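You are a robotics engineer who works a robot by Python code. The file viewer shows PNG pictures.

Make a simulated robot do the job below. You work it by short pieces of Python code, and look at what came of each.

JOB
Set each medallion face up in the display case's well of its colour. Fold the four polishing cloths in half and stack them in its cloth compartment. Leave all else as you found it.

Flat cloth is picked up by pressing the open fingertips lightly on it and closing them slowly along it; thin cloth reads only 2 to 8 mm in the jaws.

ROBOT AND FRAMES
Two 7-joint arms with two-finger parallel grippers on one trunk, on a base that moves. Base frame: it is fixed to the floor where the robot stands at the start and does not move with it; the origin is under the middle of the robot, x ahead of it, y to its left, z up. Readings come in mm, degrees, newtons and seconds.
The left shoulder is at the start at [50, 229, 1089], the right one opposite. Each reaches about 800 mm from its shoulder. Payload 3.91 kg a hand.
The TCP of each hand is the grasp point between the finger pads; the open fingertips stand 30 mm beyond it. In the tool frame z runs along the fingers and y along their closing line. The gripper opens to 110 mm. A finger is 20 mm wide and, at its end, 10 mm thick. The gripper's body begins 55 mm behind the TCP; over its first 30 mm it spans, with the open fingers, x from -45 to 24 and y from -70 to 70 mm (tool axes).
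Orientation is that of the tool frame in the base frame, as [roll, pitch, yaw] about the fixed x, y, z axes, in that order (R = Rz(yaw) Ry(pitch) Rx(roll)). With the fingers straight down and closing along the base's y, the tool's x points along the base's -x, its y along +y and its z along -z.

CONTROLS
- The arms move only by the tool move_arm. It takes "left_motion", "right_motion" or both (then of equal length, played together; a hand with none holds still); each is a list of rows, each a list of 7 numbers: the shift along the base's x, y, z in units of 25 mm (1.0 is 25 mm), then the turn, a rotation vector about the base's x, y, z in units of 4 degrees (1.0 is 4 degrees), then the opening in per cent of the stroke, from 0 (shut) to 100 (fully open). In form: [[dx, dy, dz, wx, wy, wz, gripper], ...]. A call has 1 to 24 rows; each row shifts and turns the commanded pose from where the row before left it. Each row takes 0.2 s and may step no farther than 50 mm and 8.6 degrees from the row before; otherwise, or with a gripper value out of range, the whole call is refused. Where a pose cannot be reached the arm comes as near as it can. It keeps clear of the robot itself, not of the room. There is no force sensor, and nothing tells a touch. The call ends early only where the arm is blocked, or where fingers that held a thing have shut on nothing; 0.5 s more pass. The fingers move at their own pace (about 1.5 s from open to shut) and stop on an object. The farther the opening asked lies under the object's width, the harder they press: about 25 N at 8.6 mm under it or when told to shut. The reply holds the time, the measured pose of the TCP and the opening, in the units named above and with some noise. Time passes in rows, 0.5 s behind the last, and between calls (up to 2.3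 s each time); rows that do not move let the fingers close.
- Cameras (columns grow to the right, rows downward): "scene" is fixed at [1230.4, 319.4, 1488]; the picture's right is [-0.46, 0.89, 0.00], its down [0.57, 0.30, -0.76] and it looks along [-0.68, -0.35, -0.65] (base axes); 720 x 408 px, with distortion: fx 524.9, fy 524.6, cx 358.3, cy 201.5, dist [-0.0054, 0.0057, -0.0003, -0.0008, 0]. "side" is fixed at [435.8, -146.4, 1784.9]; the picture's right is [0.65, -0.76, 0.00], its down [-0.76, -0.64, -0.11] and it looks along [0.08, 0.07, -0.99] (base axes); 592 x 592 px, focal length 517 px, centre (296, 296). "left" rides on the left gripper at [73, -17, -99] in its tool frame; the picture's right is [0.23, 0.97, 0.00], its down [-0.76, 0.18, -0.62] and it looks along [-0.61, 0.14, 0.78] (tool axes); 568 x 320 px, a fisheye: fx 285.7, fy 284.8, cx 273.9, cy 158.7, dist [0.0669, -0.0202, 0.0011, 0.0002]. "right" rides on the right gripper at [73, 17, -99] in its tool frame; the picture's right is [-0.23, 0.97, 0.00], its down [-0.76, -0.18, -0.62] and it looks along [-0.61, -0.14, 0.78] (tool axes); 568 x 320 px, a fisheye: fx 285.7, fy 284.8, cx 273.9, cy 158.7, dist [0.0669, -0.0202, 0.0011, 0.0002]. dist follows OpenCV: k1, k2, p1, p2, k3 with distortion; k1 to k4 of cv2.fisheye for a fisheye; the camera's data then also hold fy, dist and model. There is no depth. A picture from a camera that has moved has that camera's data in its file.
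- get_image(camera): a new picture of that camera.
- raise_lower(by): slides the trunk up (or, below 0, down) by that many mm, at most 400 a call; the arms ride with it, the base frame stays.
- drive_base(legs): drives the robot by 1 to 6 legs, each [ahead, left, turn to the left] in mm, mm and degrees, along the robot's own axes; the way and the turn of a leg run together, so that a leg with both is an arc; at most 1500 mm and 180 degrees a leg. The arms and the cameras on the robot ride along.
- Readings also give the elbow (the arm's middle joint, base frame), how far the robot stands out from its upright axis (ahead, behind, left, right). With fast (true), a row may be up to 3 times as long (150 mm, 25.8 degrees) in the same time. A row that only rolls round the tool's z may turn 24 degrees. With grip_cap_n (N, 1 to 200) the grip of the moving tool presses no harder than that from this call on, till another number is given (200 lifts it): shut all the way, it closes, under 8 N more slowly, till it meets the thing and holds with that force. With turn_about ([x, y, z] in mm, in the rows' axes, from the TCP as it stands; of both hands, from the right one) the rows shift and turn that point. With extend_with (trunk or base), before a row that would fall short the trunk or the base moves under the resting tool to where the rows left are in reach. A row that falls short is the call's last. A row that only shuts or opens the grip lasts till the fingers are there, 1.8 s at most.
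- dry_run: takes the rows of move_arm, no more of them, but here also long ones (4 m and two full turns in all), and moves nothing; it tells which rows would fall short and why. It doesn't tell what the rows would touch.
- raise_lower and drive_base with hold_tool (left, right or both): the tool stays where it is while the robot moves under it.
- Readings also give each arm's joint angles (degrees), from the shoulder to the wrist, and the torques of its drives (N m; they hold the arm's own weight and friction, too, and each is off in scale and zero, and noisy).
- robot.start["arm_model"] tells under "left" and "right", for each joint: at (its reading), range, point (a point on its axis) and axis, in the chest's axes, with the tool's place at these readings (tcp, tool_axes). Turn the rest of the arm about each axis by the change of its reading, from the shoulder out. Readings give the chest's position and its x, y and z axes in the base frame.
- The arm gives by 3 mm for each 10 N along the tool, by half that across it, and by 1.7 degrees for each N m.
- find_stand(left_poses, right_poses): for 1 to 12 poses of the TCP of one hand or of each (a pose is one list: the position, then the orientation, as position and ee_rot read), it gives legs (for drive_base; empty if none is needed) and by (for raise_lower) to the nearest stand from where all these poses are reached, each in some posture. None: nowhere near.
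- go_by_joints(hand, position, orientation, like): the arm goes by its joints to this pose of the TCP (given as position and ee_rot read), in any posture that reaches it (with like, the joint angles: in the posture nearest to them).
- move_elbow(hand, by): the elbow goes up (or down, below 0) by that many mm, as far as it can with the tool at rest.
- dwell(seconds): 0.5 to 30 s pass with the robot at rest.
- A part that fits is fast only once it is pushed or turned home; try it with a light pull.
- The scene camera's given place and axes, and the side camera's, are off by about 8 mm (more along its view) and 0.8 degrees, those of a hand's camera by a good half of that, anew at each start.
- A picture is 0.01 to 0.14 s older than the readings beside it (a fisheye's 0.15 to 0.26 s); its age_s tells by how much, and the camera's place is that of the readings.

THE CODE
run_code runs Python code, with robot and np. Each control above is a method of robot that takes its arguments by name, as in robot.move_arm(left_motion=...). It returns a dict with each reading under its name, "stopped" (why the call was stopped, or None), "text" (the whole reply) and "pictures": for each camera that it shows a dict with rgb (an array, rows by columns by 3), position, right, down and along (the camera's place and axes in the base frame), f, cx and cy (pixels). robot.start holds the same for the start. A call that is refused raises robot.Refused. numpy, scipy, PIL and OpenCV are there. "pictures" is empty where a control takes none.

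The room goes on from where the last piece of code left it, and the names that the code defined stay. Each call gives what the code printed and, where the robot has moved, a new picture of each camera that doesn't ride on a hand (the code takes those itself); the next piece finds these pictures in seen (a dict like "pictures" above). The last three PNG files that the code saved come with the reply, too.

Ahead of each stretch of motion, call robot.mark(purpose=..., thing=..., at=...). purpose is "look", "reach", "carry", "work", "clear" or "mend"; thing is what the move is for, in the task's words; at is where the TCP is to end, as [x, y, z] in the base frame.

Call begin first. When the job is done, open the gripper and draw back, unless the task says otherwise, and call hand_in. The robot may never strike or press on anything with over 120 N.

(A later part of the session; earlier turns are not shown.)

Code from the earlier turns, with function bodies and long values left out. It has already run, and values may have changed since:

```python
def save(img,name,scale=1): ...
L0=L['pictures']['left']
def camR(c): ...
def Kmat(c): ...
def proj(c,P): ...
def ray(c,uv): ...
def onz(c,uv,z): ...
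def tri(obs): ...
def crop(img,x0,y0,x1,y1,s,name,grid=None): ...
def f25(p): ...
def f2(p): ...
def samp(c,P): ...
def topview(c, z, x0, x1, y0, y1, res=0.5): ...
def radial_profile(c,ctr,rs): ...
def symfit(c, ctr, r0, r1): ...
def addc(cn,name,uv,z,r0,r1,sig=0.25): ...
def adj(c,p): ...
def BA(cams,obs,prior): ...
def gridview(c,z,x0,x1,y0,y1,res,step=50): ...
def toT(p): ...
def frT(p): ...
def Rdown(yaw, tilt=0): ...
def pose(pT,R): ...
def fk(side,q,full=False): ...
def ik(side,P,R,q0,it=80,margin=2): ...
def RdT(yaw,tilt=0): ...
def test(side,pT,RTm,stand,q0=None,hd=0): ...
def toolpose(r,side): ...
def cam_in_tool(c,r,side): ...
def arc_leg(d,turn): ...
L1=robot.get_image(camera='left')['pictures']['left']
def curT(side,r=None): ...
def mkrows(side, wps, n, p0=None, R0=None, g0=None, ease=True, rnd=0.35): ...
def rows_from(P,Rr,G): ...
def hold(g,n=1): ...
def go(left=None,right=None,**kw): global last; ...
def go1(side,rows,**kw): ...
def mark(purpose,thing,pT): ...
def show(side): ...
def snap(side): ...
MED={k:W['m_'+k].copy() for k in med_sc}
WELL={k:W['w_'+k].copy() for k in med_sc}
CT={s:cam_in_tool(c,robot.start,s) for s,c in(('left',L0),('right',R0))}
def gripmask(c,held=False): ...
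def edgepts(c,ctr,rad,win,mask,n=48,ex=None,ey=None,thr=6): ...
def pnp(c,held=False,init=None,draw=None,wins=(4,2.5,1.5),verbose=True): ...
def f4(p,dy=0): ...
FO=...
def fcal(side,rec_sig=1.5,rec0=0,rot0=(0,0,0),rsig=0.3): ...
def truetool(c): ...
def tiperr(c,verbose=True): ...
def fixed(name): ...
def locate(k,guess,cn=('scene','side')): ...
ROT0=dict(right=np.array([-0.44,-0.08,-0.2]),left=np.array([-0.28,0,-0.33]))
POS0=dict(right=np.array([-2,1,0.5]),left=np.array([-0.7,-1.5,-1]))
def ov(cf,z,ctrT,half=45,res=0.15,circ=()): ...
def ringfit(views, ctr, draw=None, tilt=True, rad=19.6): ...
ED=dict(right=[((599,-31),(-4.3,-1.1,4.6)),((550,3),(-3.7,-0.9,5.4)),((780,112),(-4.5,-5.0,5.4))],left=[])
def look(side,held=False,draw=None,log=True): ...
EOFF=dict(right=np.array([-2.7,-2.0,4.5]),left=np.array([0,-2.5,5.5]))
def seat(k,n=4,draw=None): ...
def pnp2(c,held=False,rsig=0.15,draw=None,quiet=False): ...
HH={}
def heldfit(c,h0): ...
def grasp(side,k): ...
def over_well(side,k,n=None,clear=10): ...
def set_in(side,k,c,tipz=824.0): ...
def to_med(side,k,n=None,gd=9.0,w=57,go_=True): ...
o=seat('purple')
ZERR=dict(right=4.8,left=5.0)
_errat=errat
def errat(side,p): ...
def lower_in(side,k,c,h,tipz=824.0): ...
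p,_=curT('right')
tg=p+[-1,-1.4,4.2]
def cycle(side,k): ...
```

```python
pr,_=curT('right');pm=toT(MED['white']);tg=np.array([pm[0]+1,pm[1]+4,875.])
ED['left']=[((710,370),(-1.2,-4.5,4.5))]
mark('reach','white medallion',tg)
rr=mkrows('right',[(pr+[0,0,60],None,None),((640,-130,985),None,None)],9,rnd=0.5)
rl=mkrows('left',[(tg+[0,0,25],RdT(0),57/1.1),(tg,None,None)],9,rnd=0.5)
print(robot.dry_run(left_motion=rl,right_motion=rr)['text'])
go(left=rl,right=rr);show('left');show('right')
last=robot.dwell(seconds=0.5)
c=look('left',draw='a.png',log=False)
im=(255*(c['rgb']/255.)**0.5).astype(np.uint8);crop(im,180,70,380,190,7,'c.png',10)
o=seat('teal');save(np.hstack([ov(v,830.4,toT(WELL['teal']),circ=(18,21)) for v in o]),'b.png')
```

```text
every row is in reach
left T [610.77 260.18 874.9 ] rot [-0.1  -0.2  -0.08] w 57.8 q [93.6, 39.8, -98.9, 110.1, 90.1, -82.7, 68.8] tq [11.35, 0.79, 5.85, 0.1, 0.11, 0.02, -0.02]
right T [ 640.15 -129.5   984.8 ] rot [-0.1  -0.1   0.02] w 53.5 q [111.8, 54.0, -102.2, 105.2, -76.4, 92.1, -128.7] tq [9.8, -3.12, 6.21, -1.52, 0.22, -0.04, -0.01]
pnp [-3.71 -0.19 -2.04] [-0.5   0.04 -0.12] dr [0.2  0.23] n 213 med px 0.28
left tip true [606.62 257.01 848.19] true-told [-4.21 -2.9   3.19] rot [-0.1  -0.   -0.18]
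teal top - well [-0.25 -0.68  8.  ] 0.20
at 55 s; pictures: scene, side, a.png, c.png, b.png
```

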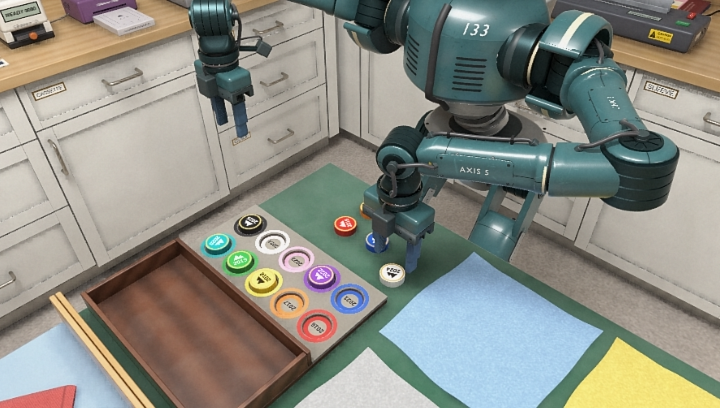

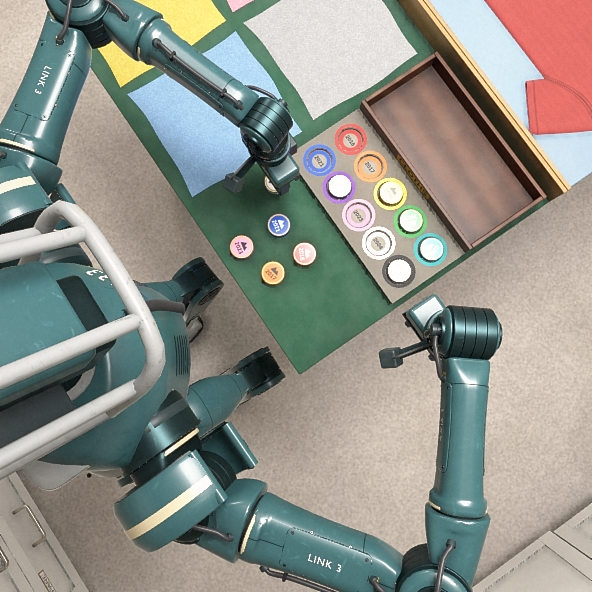

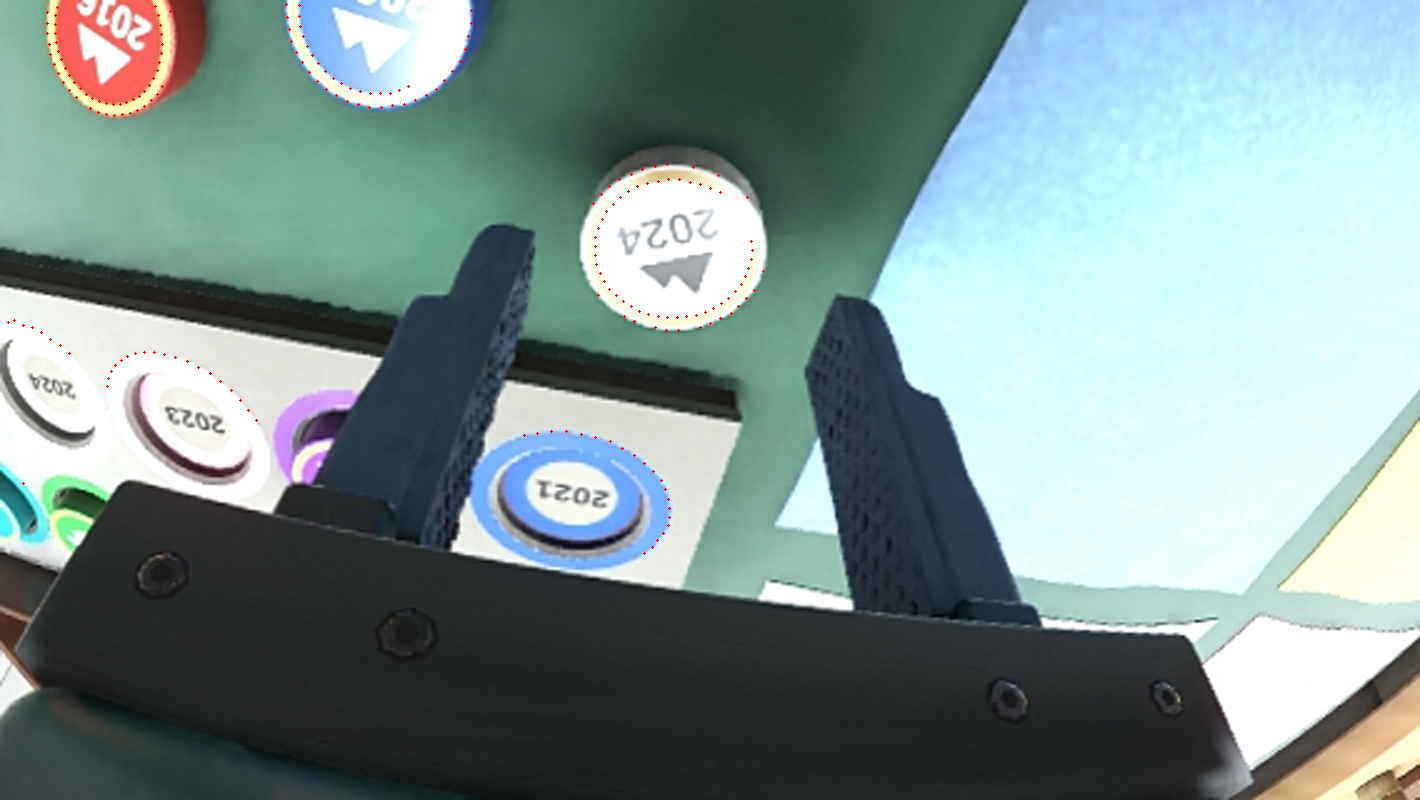

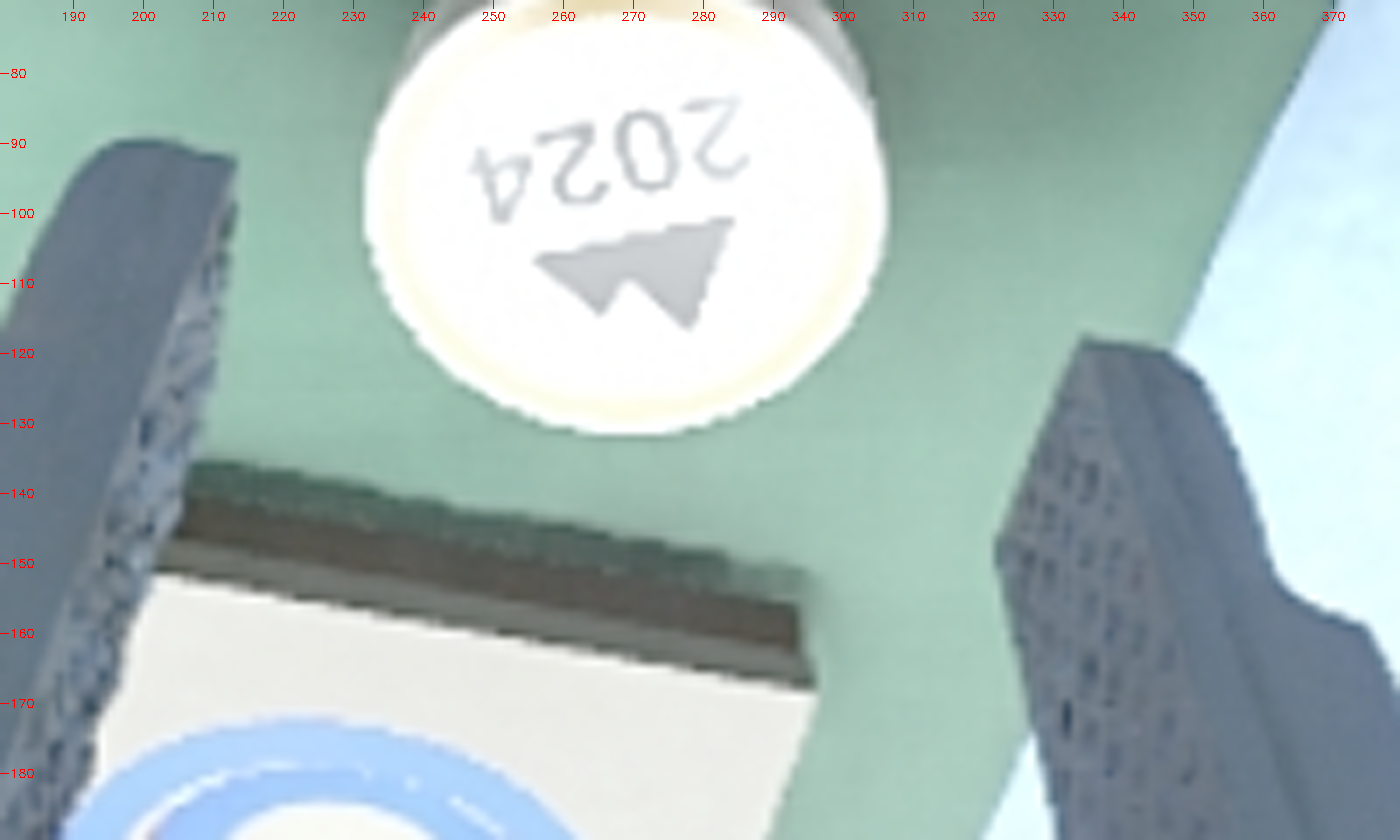

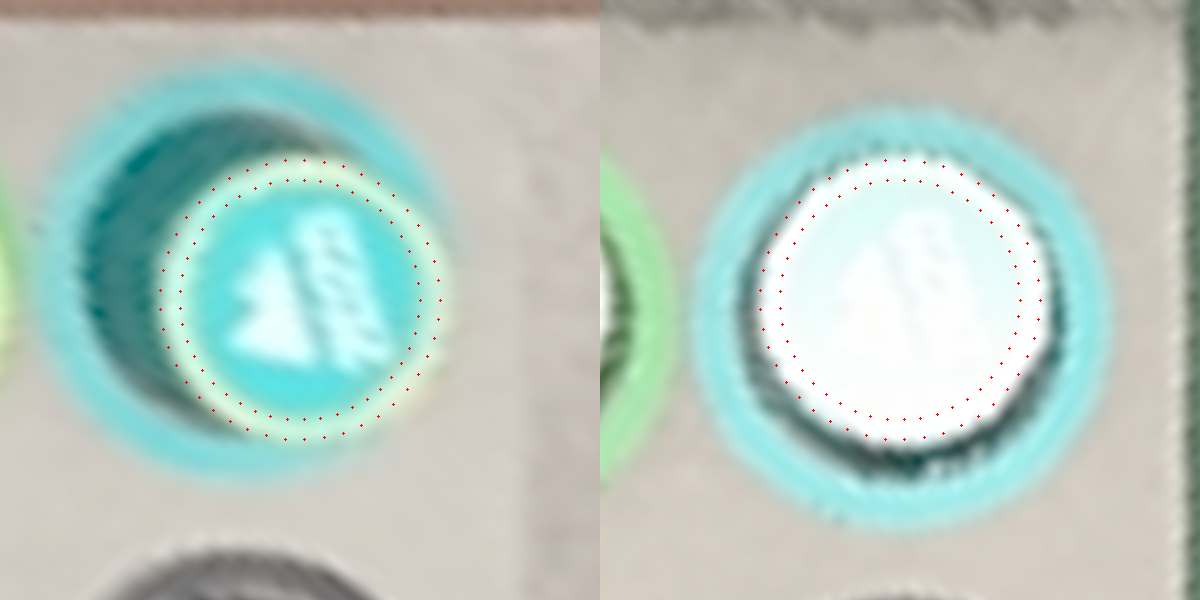

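```python
FO['left']+=[(57.8,10,-1,(213.3,92.3)),(57.8,10,1,(334.2,117.2)),(57.8,-10,1,(321.3,147))]
fcal('left',rot0=np.array([0.35,0,-0.25]))
CT['left']=fcal('left',rec_sig=0.2,rec0=0.67,rot0=np.array([0.35,0,-0.25]))
ROT0['left']=np.array([-0.42,0.05,-0.22])
POS0['left']=np.array([-3.5,-0.3,-2]);pnp2(c);e=tiperr(c);tiperr(L1);tiperr(L0)
```

```text
left [-1.64  2.73  7.71  0.38 -0.03 -0.12  0.87 -0.52] sd [0.82 0.72 0.99 0.24 0.29 0.16 0.34 0.13] res [ 0.06 -0.03 -0.22 -0.17 -0.06 -0.48 -0.32 -0.09  0.2  -0.06 -0.18  0.33  0.46  0.49]
left [-1.84  2.77  8.07  0.38 -0.03 -0.12  0.73 -0.54] sd [0.7  0.71 0.64 0.24 0.29 0.16 0.17 0.12] res [ 0.03 -0.03 -0.24 -0.16 -0.01 -0.48 -0.27 -0.08  0.32 -0.04 -0.26  0.3   0.38  0.47]
pnp [-3.67 -0.21 -1.84] [-0.47  0.08 -0.12] dr [0.23 0.19] n 209 med px 0.26
left tip true [605.13 256.72 850.62] true-told [-5.69 -3.18  5.62] rot [-0.1   0.07 -0.23]
left tip true [707.76 364.73 985.04] true-told [-2.67 -5.2   6.24] rot [ 0.    0.18 -0.55]
left tip true [438.58 371.42 986.08] true-told [-1.31 -4.64  7.58] rot [ 0.18  0.02 -0.36]
at 55 s; pictures: none, as the robot has not moved
```

```python
ZERR['left']=5.8;EOFF['left']=np.array([-2,-3,7.5])
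ED['left']=[((710,370),(-2.7,-5.2,6.2)),((611,260),(-5.5,-3.2,5.6))]
tg=toT(MED['white'])+[0,0,21]-np.array([-5.5,-3.0,5.8]);mark('reach','white medallion',tg)
go(left=mkrows('left',[(tg+[0,0,18],RdT(0),None),(tg,None,None)],4));show('left')
last=robot.dwell(seconds=0.5)
c=look('left',draw='a.png');p,R=truetool(c);print('medallion in tool',R.T@(toT(MED['white'])-p))
```

```text
left T [615.17 258.48 835.7 ] rot [ 0.4   0.1  -0.08] w 57.8 q [89.3, 38.3, -100.9, 107.6, 86.0, -79.8, 68.5] tq [11.57, 0.98, 5.8, 0.33, 0.04, 0.08, 0.13]
pnp [-3.59 -0.06 -1.68] [-0.62  0.09 -0.19] dr [ 0.43 -0.01] n 188 med px 0.20
left tip true [609.37 255.2  811.54] true-told [-5.63 -3.51  5.84] rot [-0.24  0.1  -0.34]
medallion in tool [-0.25  0.64 21.01]
at 56 s; pictures: scene, side, a.png
```

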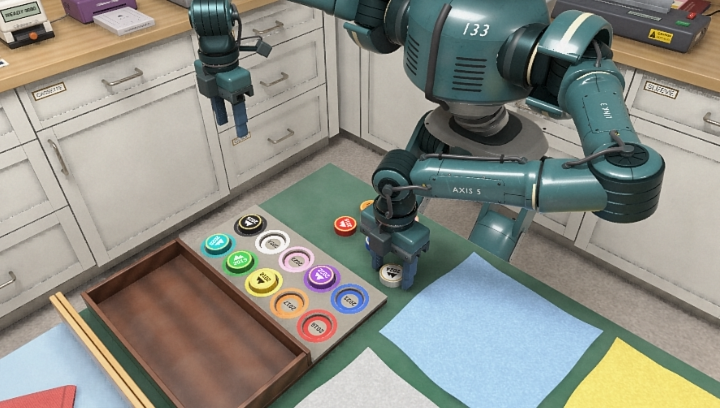

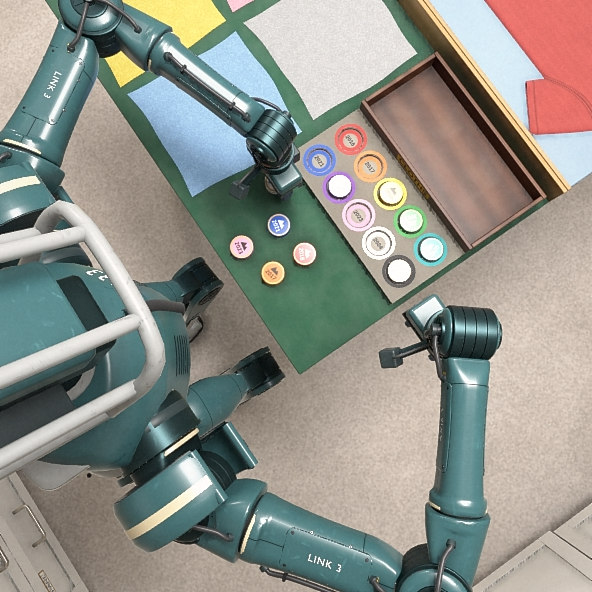

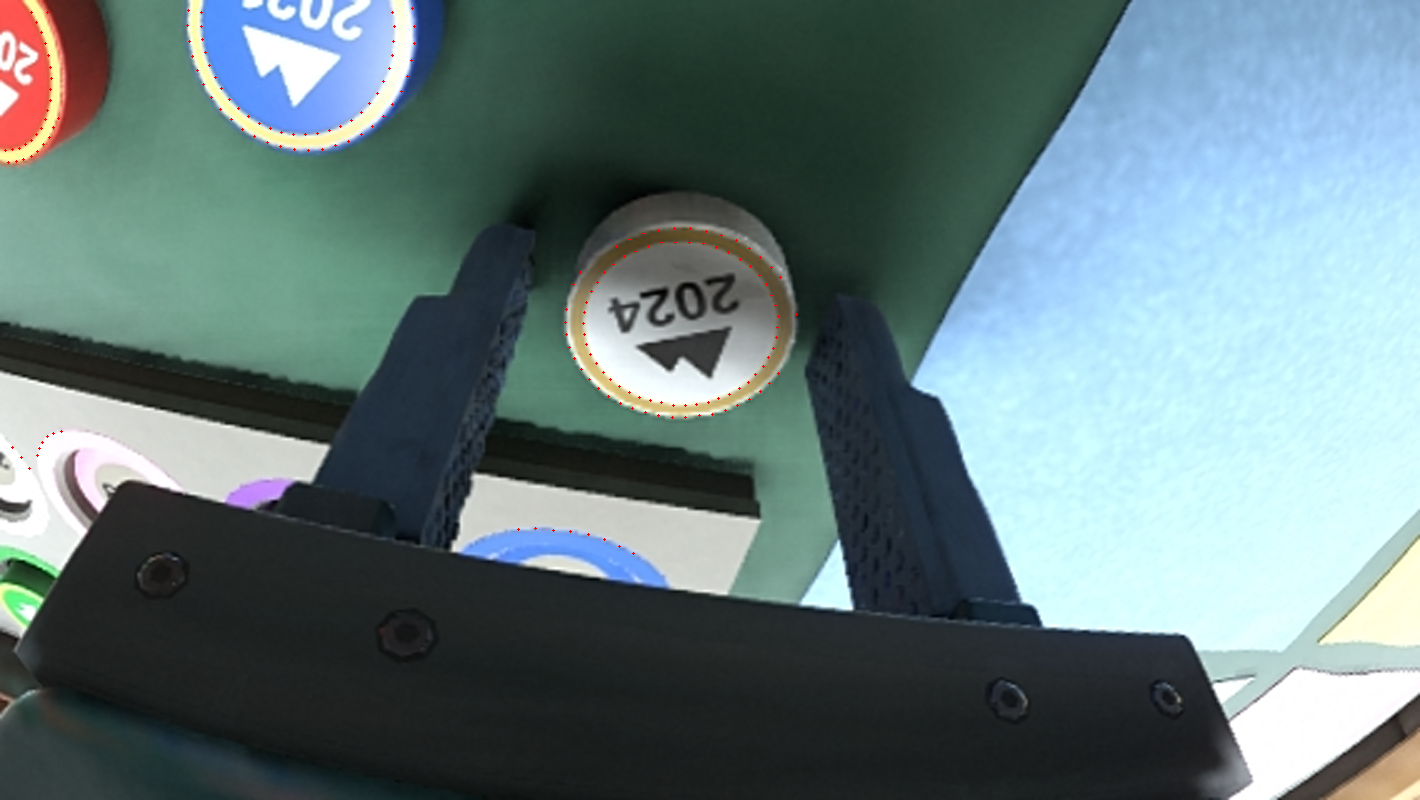

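```python
grasp('left','white');c=over_well('left','white')
```

```text
white width 42.9
pnp [-3.7  -0.7  -1.44] [-0.16  0.1  -0.15] dr [ 0.49 -0.07] n 157 med px 0.22
left tip true [609.1  255.63 812.07] true-told [-5.82 -3.17  6.17] rot [ 0.18  0.06 -0.33]
world-based [-0.47  0.24 21.54]
held [-0.51  0.02  0.26] z 21.5 87 0.16
left T [707.87  48.72 861.5 ] rot [0.1  0.   0.12] w 42.9 q [88.8, -5.5, -96.1, 56.6, 92.3, -84.4, 60.9] tq [14.71, 0.98, 5.07, 0.15, 0.08, 0.06, -0.02]
pnp [-4.65 -0.3   1.9 ] [-0.26  0.04 -0.38] dr [0.02 0.  ] n 233 med px 0.13
left tip true [701.29  45.5  841.12] true-told [-6.58 -3.27  9.62] rot [ 0.11  0.07 -0.55]
held [-0.45  0.03  0.17] z 21.5 89 0.16
top - well [-0.07 -0.4  27.64]
at 60 s; pictures: scene, side, a.png
```

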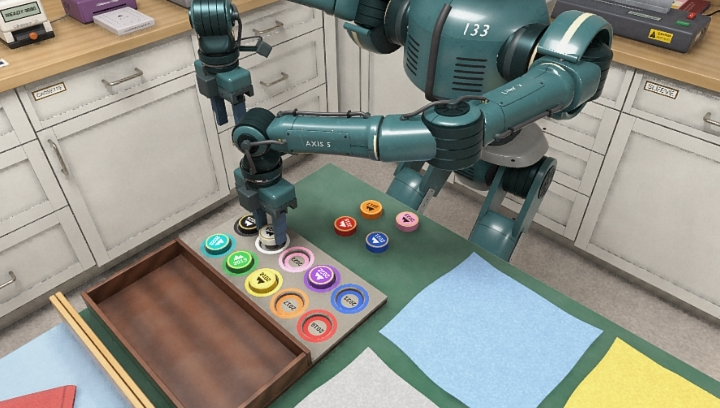

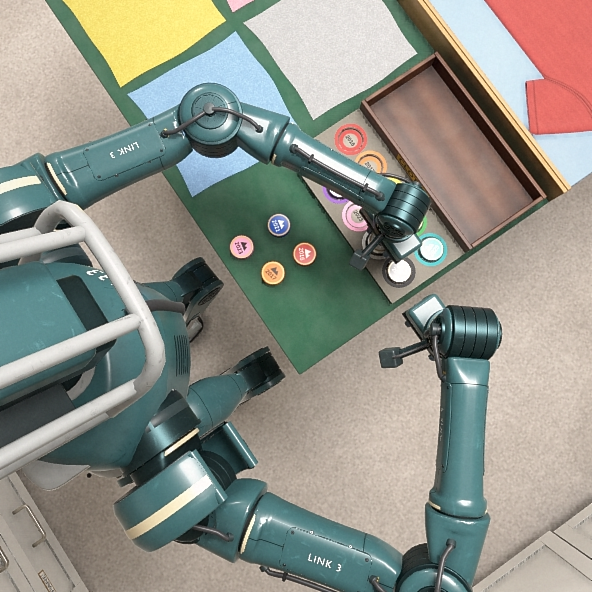

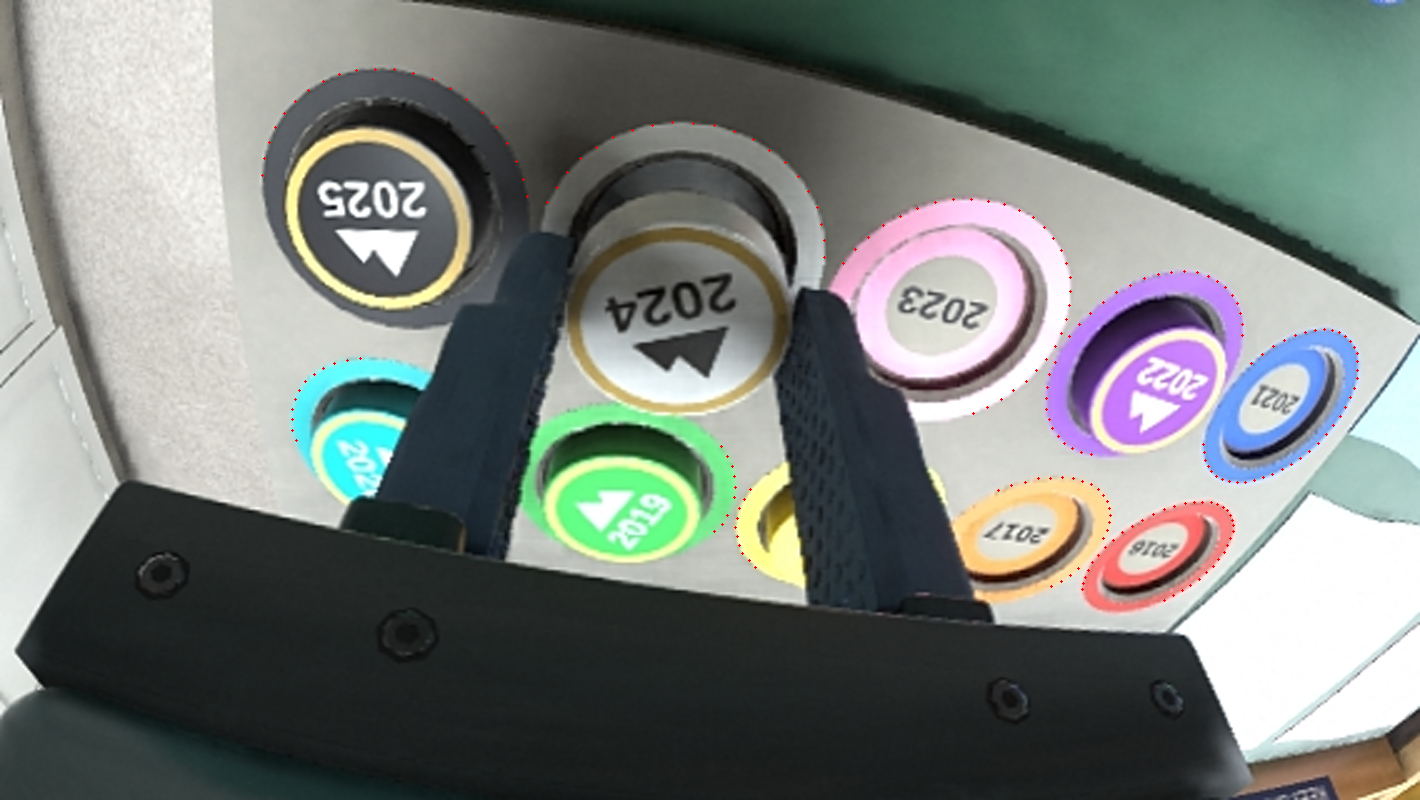

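```python
set_in('left','white',c)
c=look('left',held=True,log=False)
h=to_med('left','red')
o=seat('white');save(np.hstack([ov(v,830.4,toT(WELL['white']),circ=(18,21)) for v in o]),'b.png')
```

```text
off [-0.07 -0.4  27.64] dz -13.3
aim [707.95  49.12 848.2 ] at [708.23  48.92 848.6 ] 53.1
pnp [-4.25  0.7  -0.68] [-0.42 -0.15 -0.33] dr [0.01 0.  ] n 214 med px 0.14
left tip true [702.3   46.44 825.68] true-told [-5.94 -2.53  7.08] rot [-0.02 -0.14 -0.48]
left T [581.02 111.75 835.4 ] rot [ 0.1  -0.5   0.12] w 57.1 q [89.0, 14.0, -100.2, 101.4, 86.5, -79.9, 86.7] tq [12.03, 1.14, 5.47, 0.28, 0.09, 0.08, -0.08]
pnp [-5.    2.16  0.31] [-0.41  0.09 -0.36] dr [0.  0.1] n 236 med px 0.30
left tip true [574.19 110.62 813.35] true-told [-7.09 -1.18  7.95] rot [-0.1   0.12 -0.55]
medallion in tool [-0.41 -2.23 22.82]
white top - well [-0.74  1.09  5.44] 0.01
at 64 s; pictures: scene, side, a.png, b.png
```

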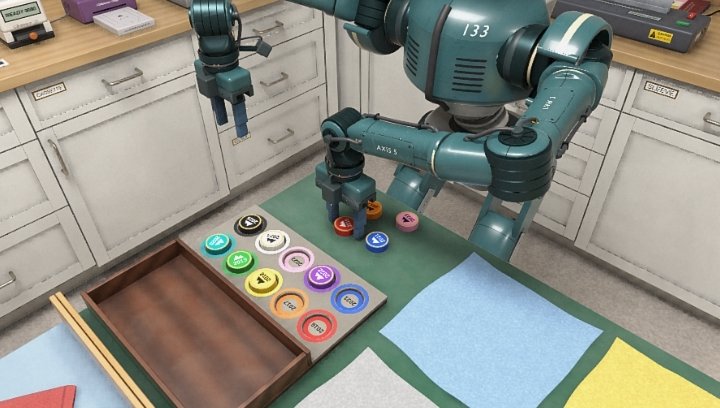

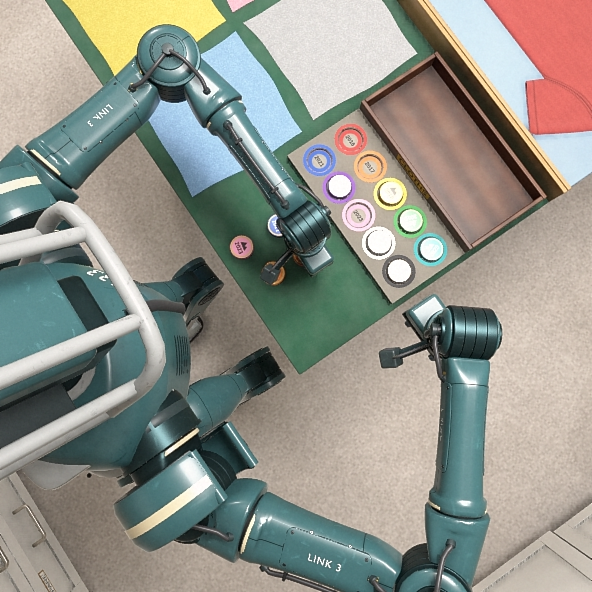

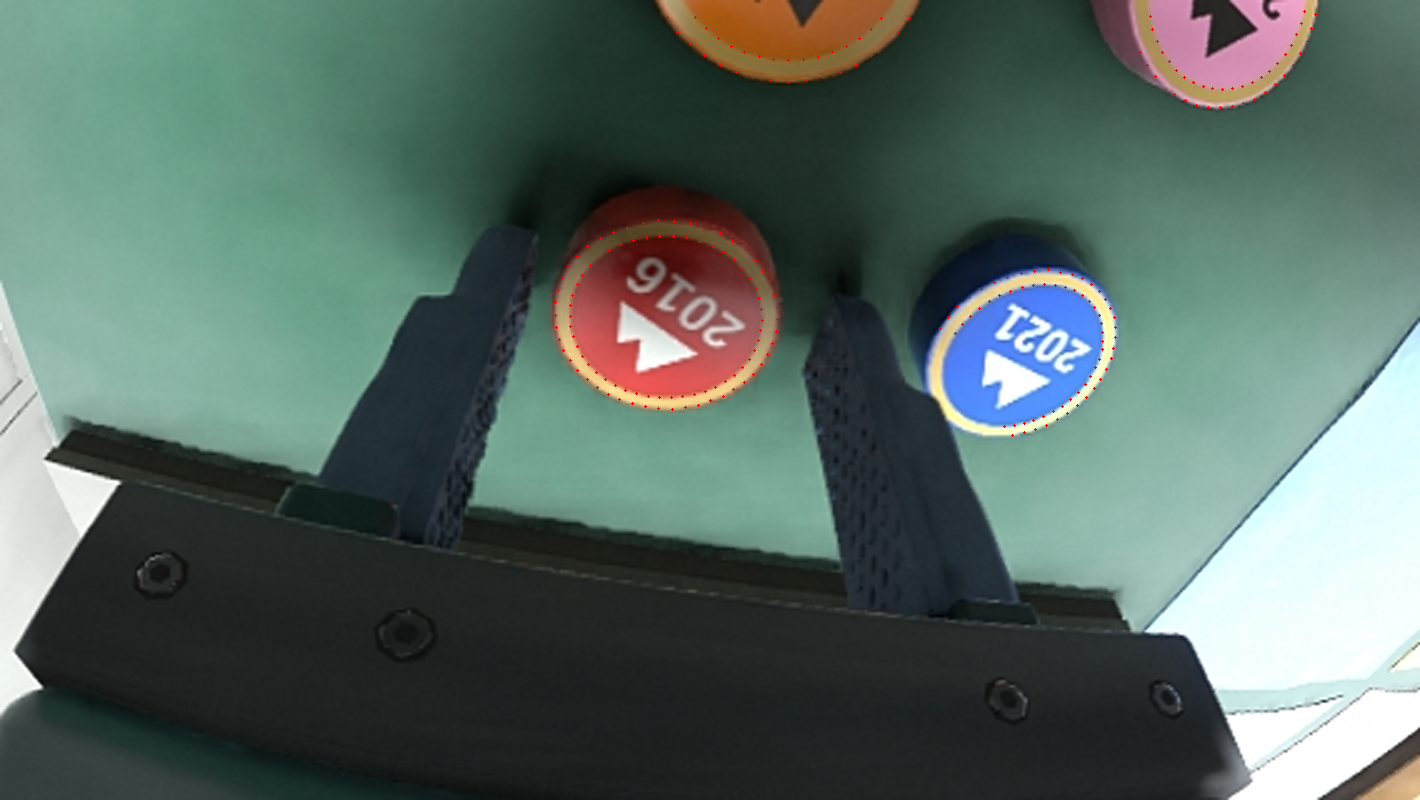

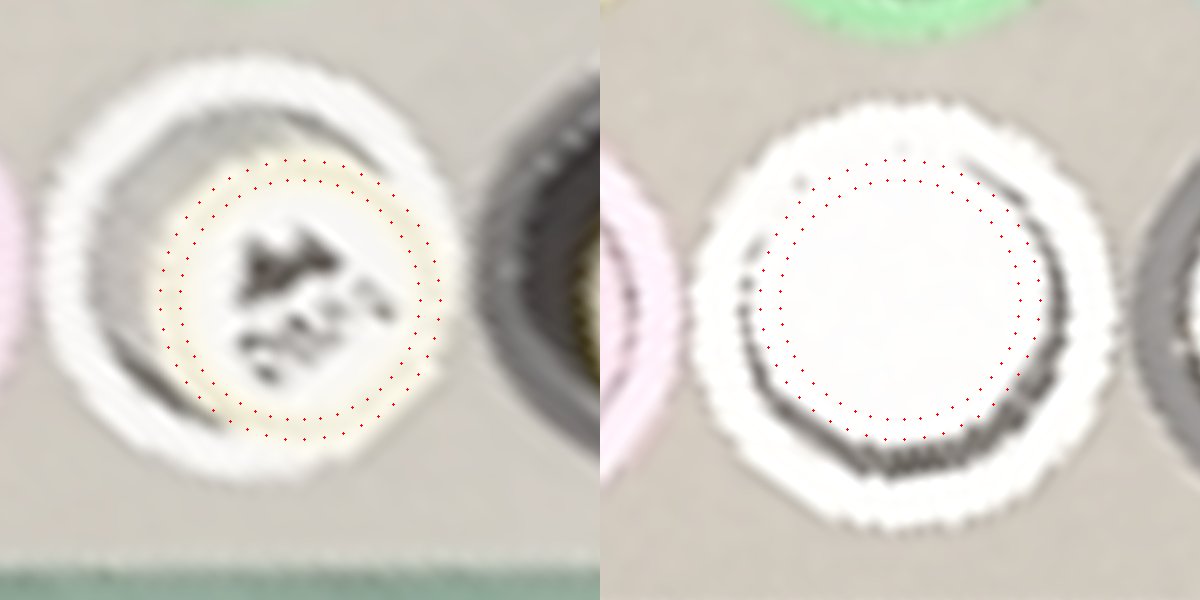

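```python
ZERR['left']=6.4
cycle('left','red');h=to_med('left','orange')
o=seat('red');save(np.hstack([ov(v,830.4,toT(WELL['red']),circ=(18,21)) for v in o]),'b.png')
```

```text
red width 42.9
pnp [-4.75  2.17 -1.34] [-0.45  0.06 -0.36] dr [0.  0.3] n 182 med px 0.24
left tip true [574.59 110.65 811.63] true-told [-6.76 -1.22  6.23] rot [-0.05  0.08 -0.54]
world-based [-0.03 -2.27 21.11]
held [-0.19  0.01  0.14] z 21.1 90 0.11
left T [779.26 246.91 860.4 ] rot [0.1  0.4  0.02] w 42.9 q [89.3, 17.2, -96.8, 58.1, 93.3, -84.0, 39.6] tq [15.33, 0.94, 5.01, -0.19, 0.04, 0.13, 0.06]
pnp [-2.06 -1.67  3.15] [-0.45  0.06 -0.26] dr [0.05 0.  ] n 119 med px 0.12
left tip true [775.02 242.13 841.25] true-told [-4.03 -4.84 10.85] rot [-0.15  0.04 -0.38]
held [-0.22  0.13  0.13] z 21.1 90 0.13
top - well [ 0.03 -0.49 28.2 ]
off [ 0.03 -0.49 28.2 ] dz -12.8
aim [779.22 247.4  847.6 ] at [779.41 247.48 848.2 ] 53.1
left T [511.2  112.64 834.9 ] rot [-0.1   0.1   0.02] w 57.1 q [88.5, 14.5, -101.0, 114.6, 83.9, -80.2, 99.6] tq [10.92, 0.06, 5.58, 0.51, 0.04, 0.06, 0.06]
pnp [-1.29  3.8   1.87] [-0.51  1.36 -0.26] dr [0.   0.28] n 183 med px 0.27
left tip true [505.28 113.03 812.93] true-told [-5.87  0.45  8.03] rot [-0.14  1.33 -0.38]
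medallion in tool [ 0.53 -1.1  22.42]
red top - well [-0.47 -0.39  8.4 ] 0.15
at 72 s; pictures: scene, side, a.png, b.png
```

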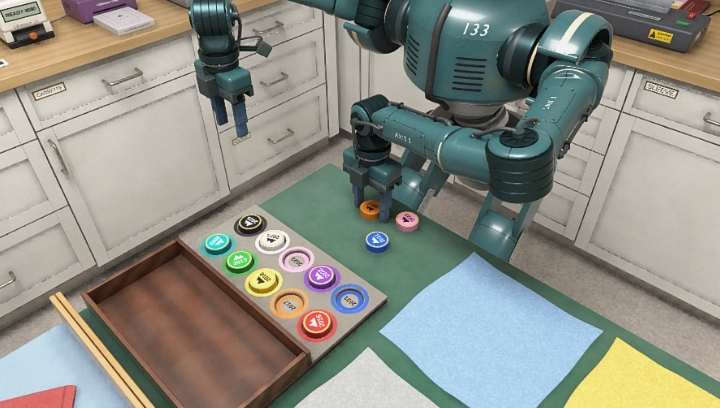

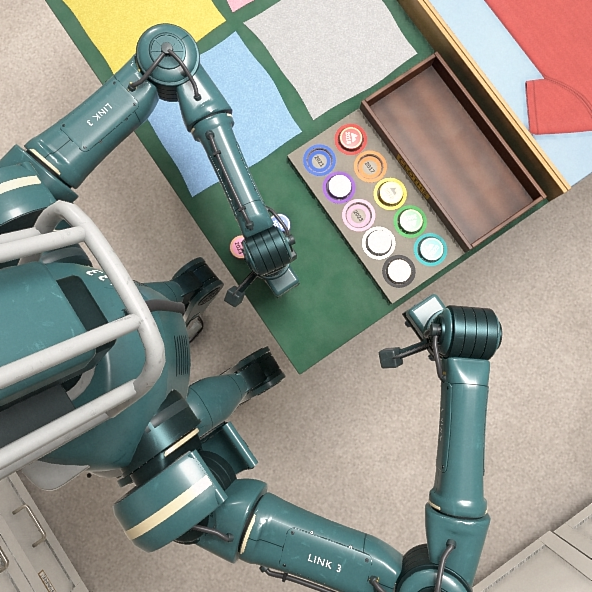

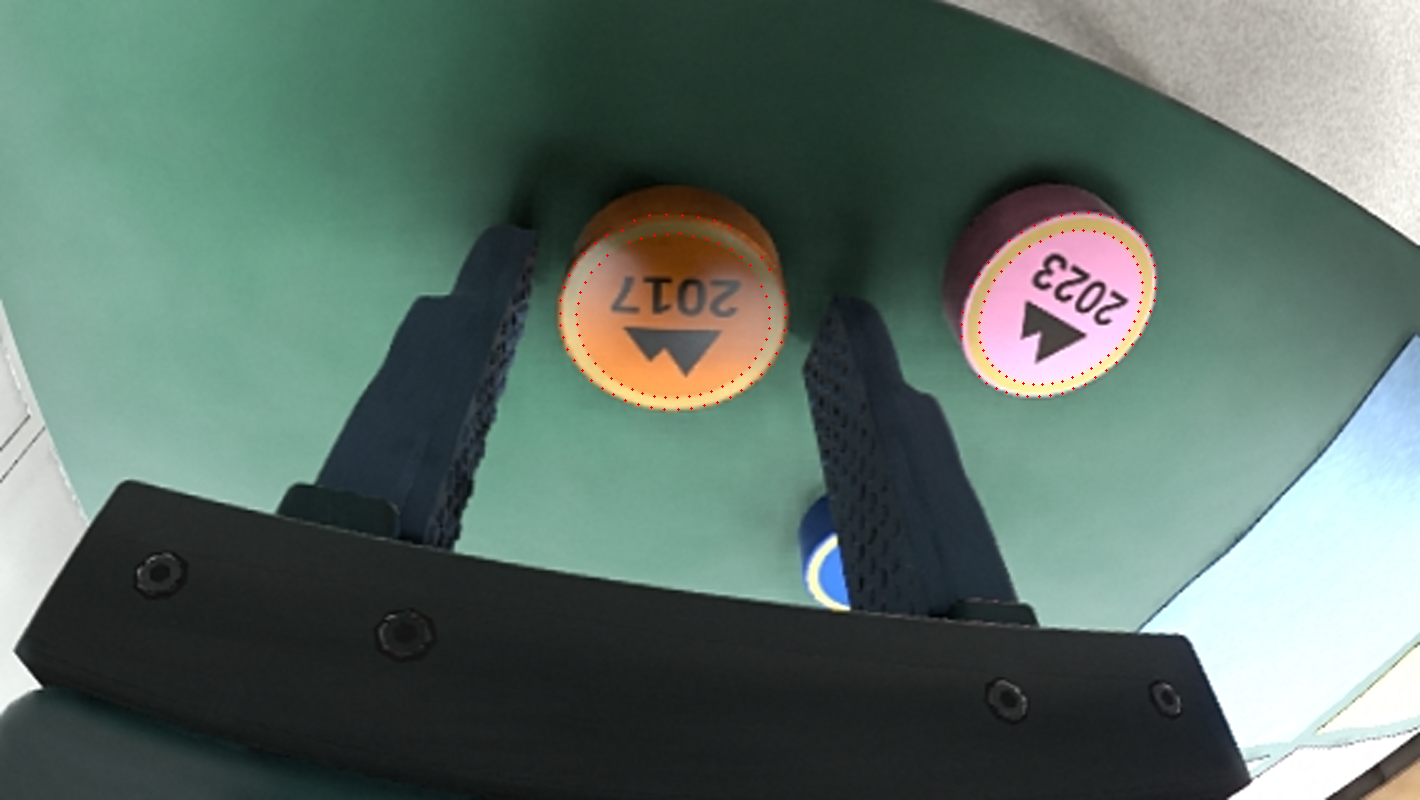

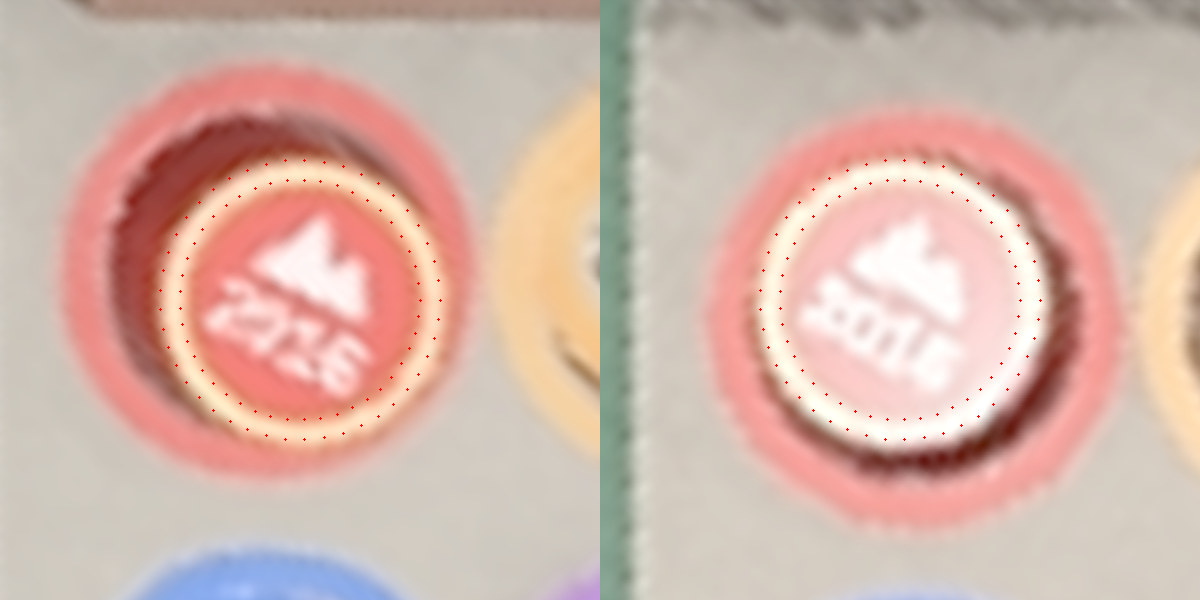

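```python
def grasp(side,k):
    go1(side,hold(34/1.1),grip_cap_n=7);w=last[side+'_grip_width'];print(k,'width',w)
    assert 41<w<45.5,'no grip'
    MED[k]=None;c=snap(side);hz=curT(side)[0][2]+ZERR[side]-820.5
    x=heldfit(c,np.array([hpre[0],0,hz]));x=heldfit(c,x)
    HH[side]=x;return c
hpre=h
cycle('left','orange');hpre=to_med('left','pink')
o=seat('orange');save(np.hstack([ov(v,830.4,toT(WELL['orange']),circ=(18,21)) for v in o]),'b.png')
```

```text
orange width 42.9
held [ 0.08 -0.06  0.37] z 20.6 77 0.09
held [ 0.08 -0.06  0.37] z 20.6 77 0.09
left T [780.68 181.15 860.7 ] rot [0.1  0.   0.02] w 42.9 q [88.6, 7.2, -95.9, 50.9, 92.8, -84.5, 42.6] tq [15.92, 0.99, 4.67, -0.37, 0.05, 0.1, 0.06]
pnp [-2.51 -1.32  3.65] [-0.48  0.03 -0.28] dr [0.02 0.  ] n 149 med px 0.11
left tip true [776.15 176.29 842.1 ] true-told [-4.52 -4.91 11.4 ] rot [-0.16  0.07 -0.4 ]
held [0.07 0.17 0.33] z 20.6 86 0.09
top - well [ 0.77 -0.89 29.57]
off [ 0.77 -0.89 29.57] dz -13.1
aim [779.91 182.04 847.6 ] at [779.83 181.96 847.3 ] 53.1
left T [490.89 187.95 835.4 ] rot [ 0.   -0.3   0.02] w 57.1 q [89.8, 29.1, -103.3, 128.2, 81.2, -79.6, 98.8] tq [9.82, 1.05, 5.33, 1.23, 0.03, -0.03, -0.12]
pnp [-3.47  2.85 -0.87] [-0.4   0.06 -0.25] dr [0.   0.27] n 118 med px 0.13
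left tip true [485.45 187.89 812.2 ] true-told [-5.59 -0.05  6.8 ] rot [-0.05  0.12 -0.37]
medallion in tool [ 1.5  -1.04 21.67]
orange top - well [-0.59 -0.61  7.16] 0.20
at 81 s; pictures: scene, side, a.png, b.png
```

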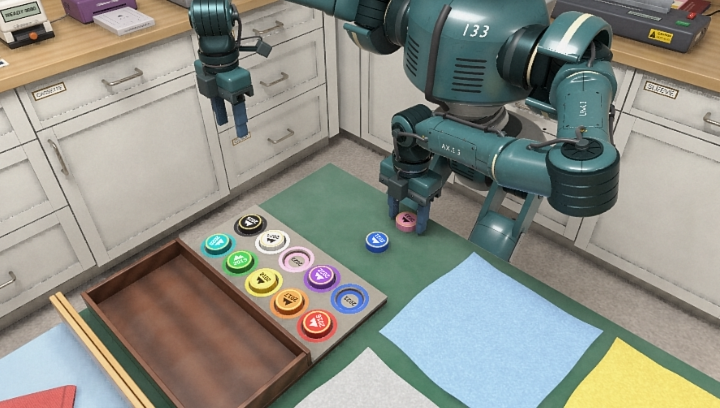

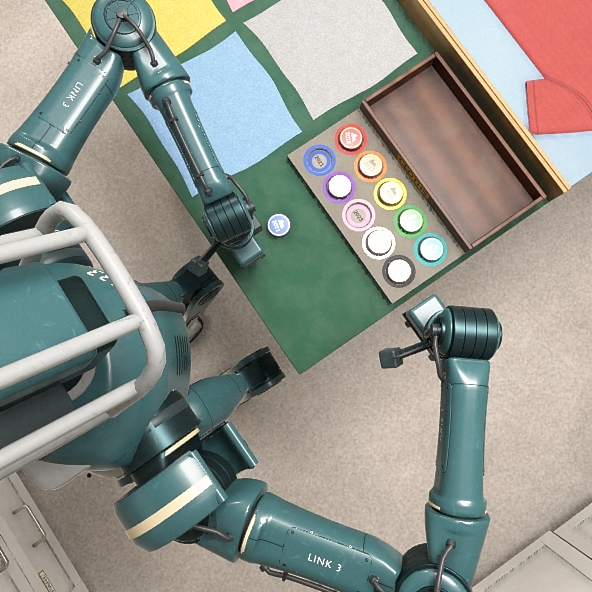

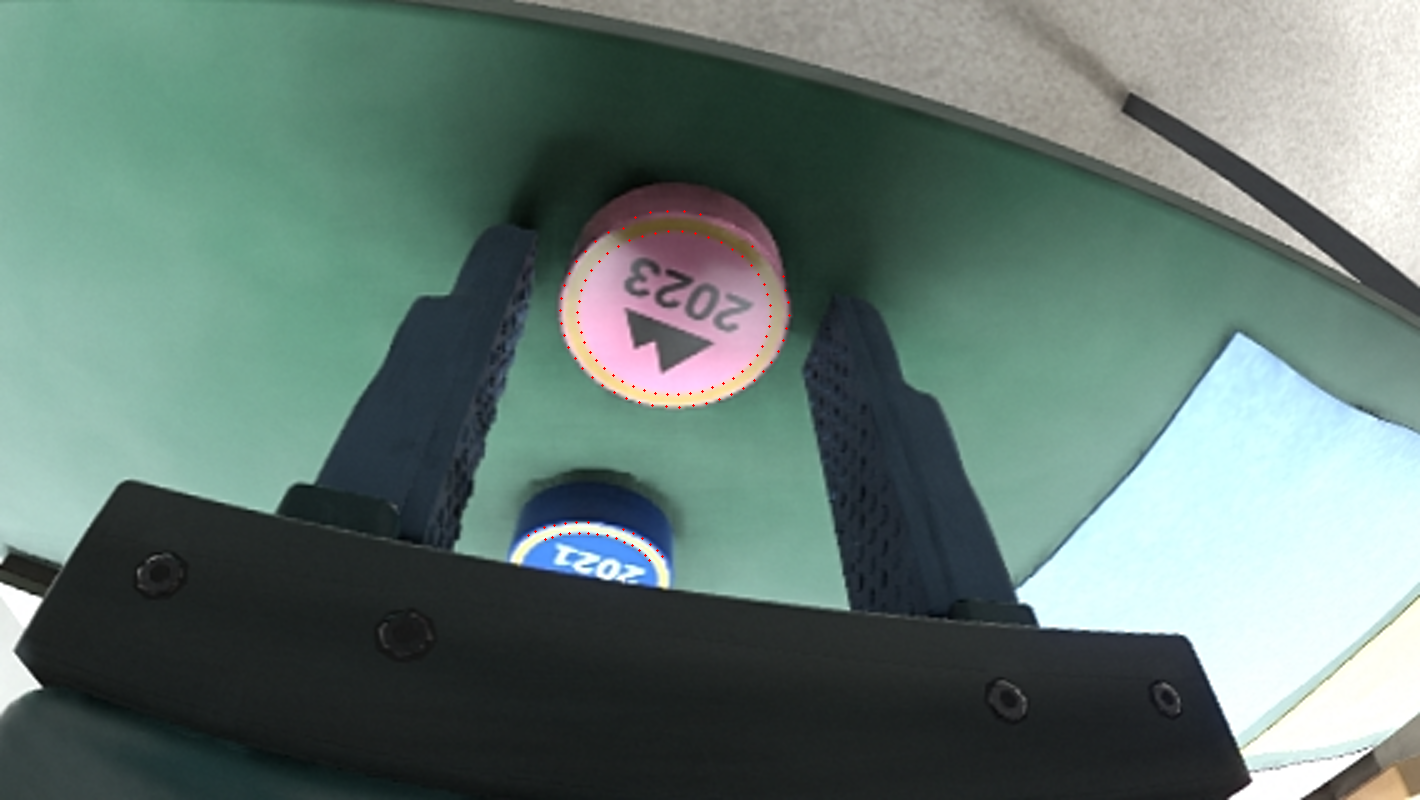

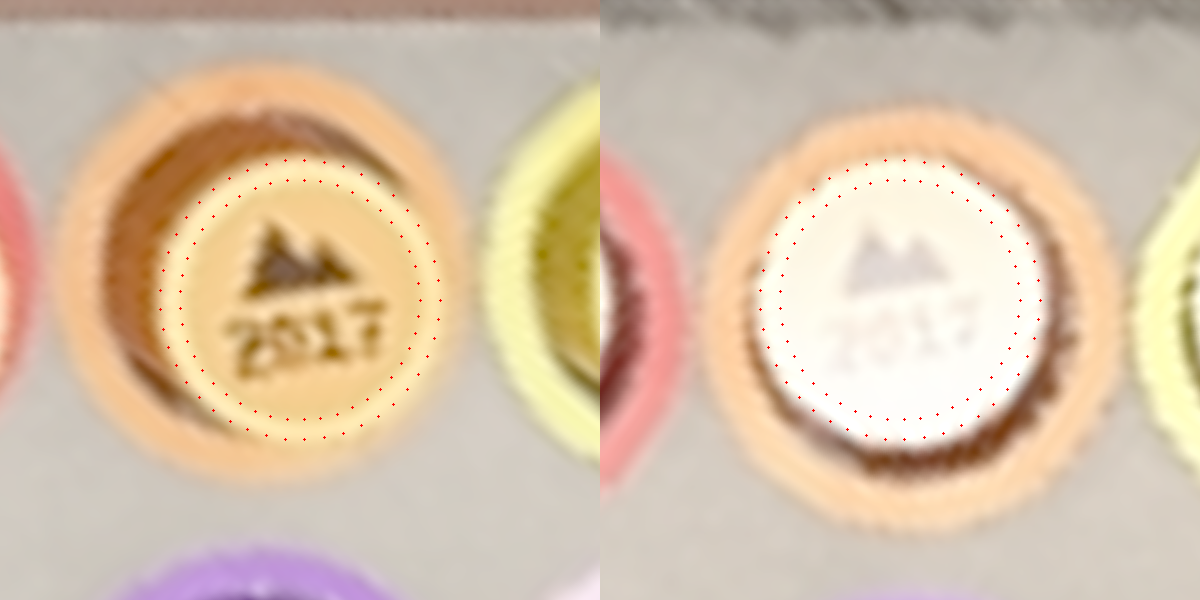

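```python
ED['left'].append(((491,188),(-5.6,-0.1,6.4)))
cycle('left','pink');hpre=to_med('left','blue')
o=seat('pink');save(np.hstack([ov(v,830.4,toT(WELL['pink']),circ=(18,21)) for v in o]),'b.png')
```

```text
pink width 42.9
held [0.29 0.03 0.34] z 21.3 83 0.15
held [0.26 0.02 0.32] z 21.3 79 0.11
left T [708.6  114.96 861.2 ] rot [0.1  0.4  0.02] w 42.9 q [89.5, 6.7, -96.5, 68.8, 92.2, -84.0, 60.9] tq [14.46, -0.55, 5.96, -1.05, 0.06, 0.13, 0.05]
pnp [-3.8   0.17 -0.46] [-0.43  0.06 -0.31] dr [0.01 0.  ] n 229 med px 0.11
left tip true [702.7  111.97 838.47] true-told [-5.69 -3.05  7.27] rot [-0.04  0.04 -0.45]
held [0.38 0.13 0.23] z 21.3 90 0.11
top - well [ 0.66  0.13 25.23]
off [ 0.66  0.13 25.23] dz -13.6
aim [707.94 114.83 847.6 ] at [708.35 114.38 847.4 ] 53.1
left T [571.37 184.07 835.4 ] rot [-0.3  -0.4   0.02] w 57.1 q [89.4, 27.8, -101.3, 112.3, 84.6, -79.1, 83.8] tq [12.11, 0.19, 6.35, 0.98, 0.2, -0.07, 0.04]
pnp [ 0.88  2.57 -7.03] [-0.42  0.06 -0.22] dr [ 0.   -0.04] n 37 med px 0.54
left tip true [570.46 183.62 806.01] true-told [-1.12 -0.29  0.61] rot [-0.04  0.02 -0.35]
medallion in tool [ 4.54 -1.77 15.47]
pink top - well [-0.67 -0.12  6.09] 0.57
at 88 s; pictures: scene, side, a.png, b.png
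```

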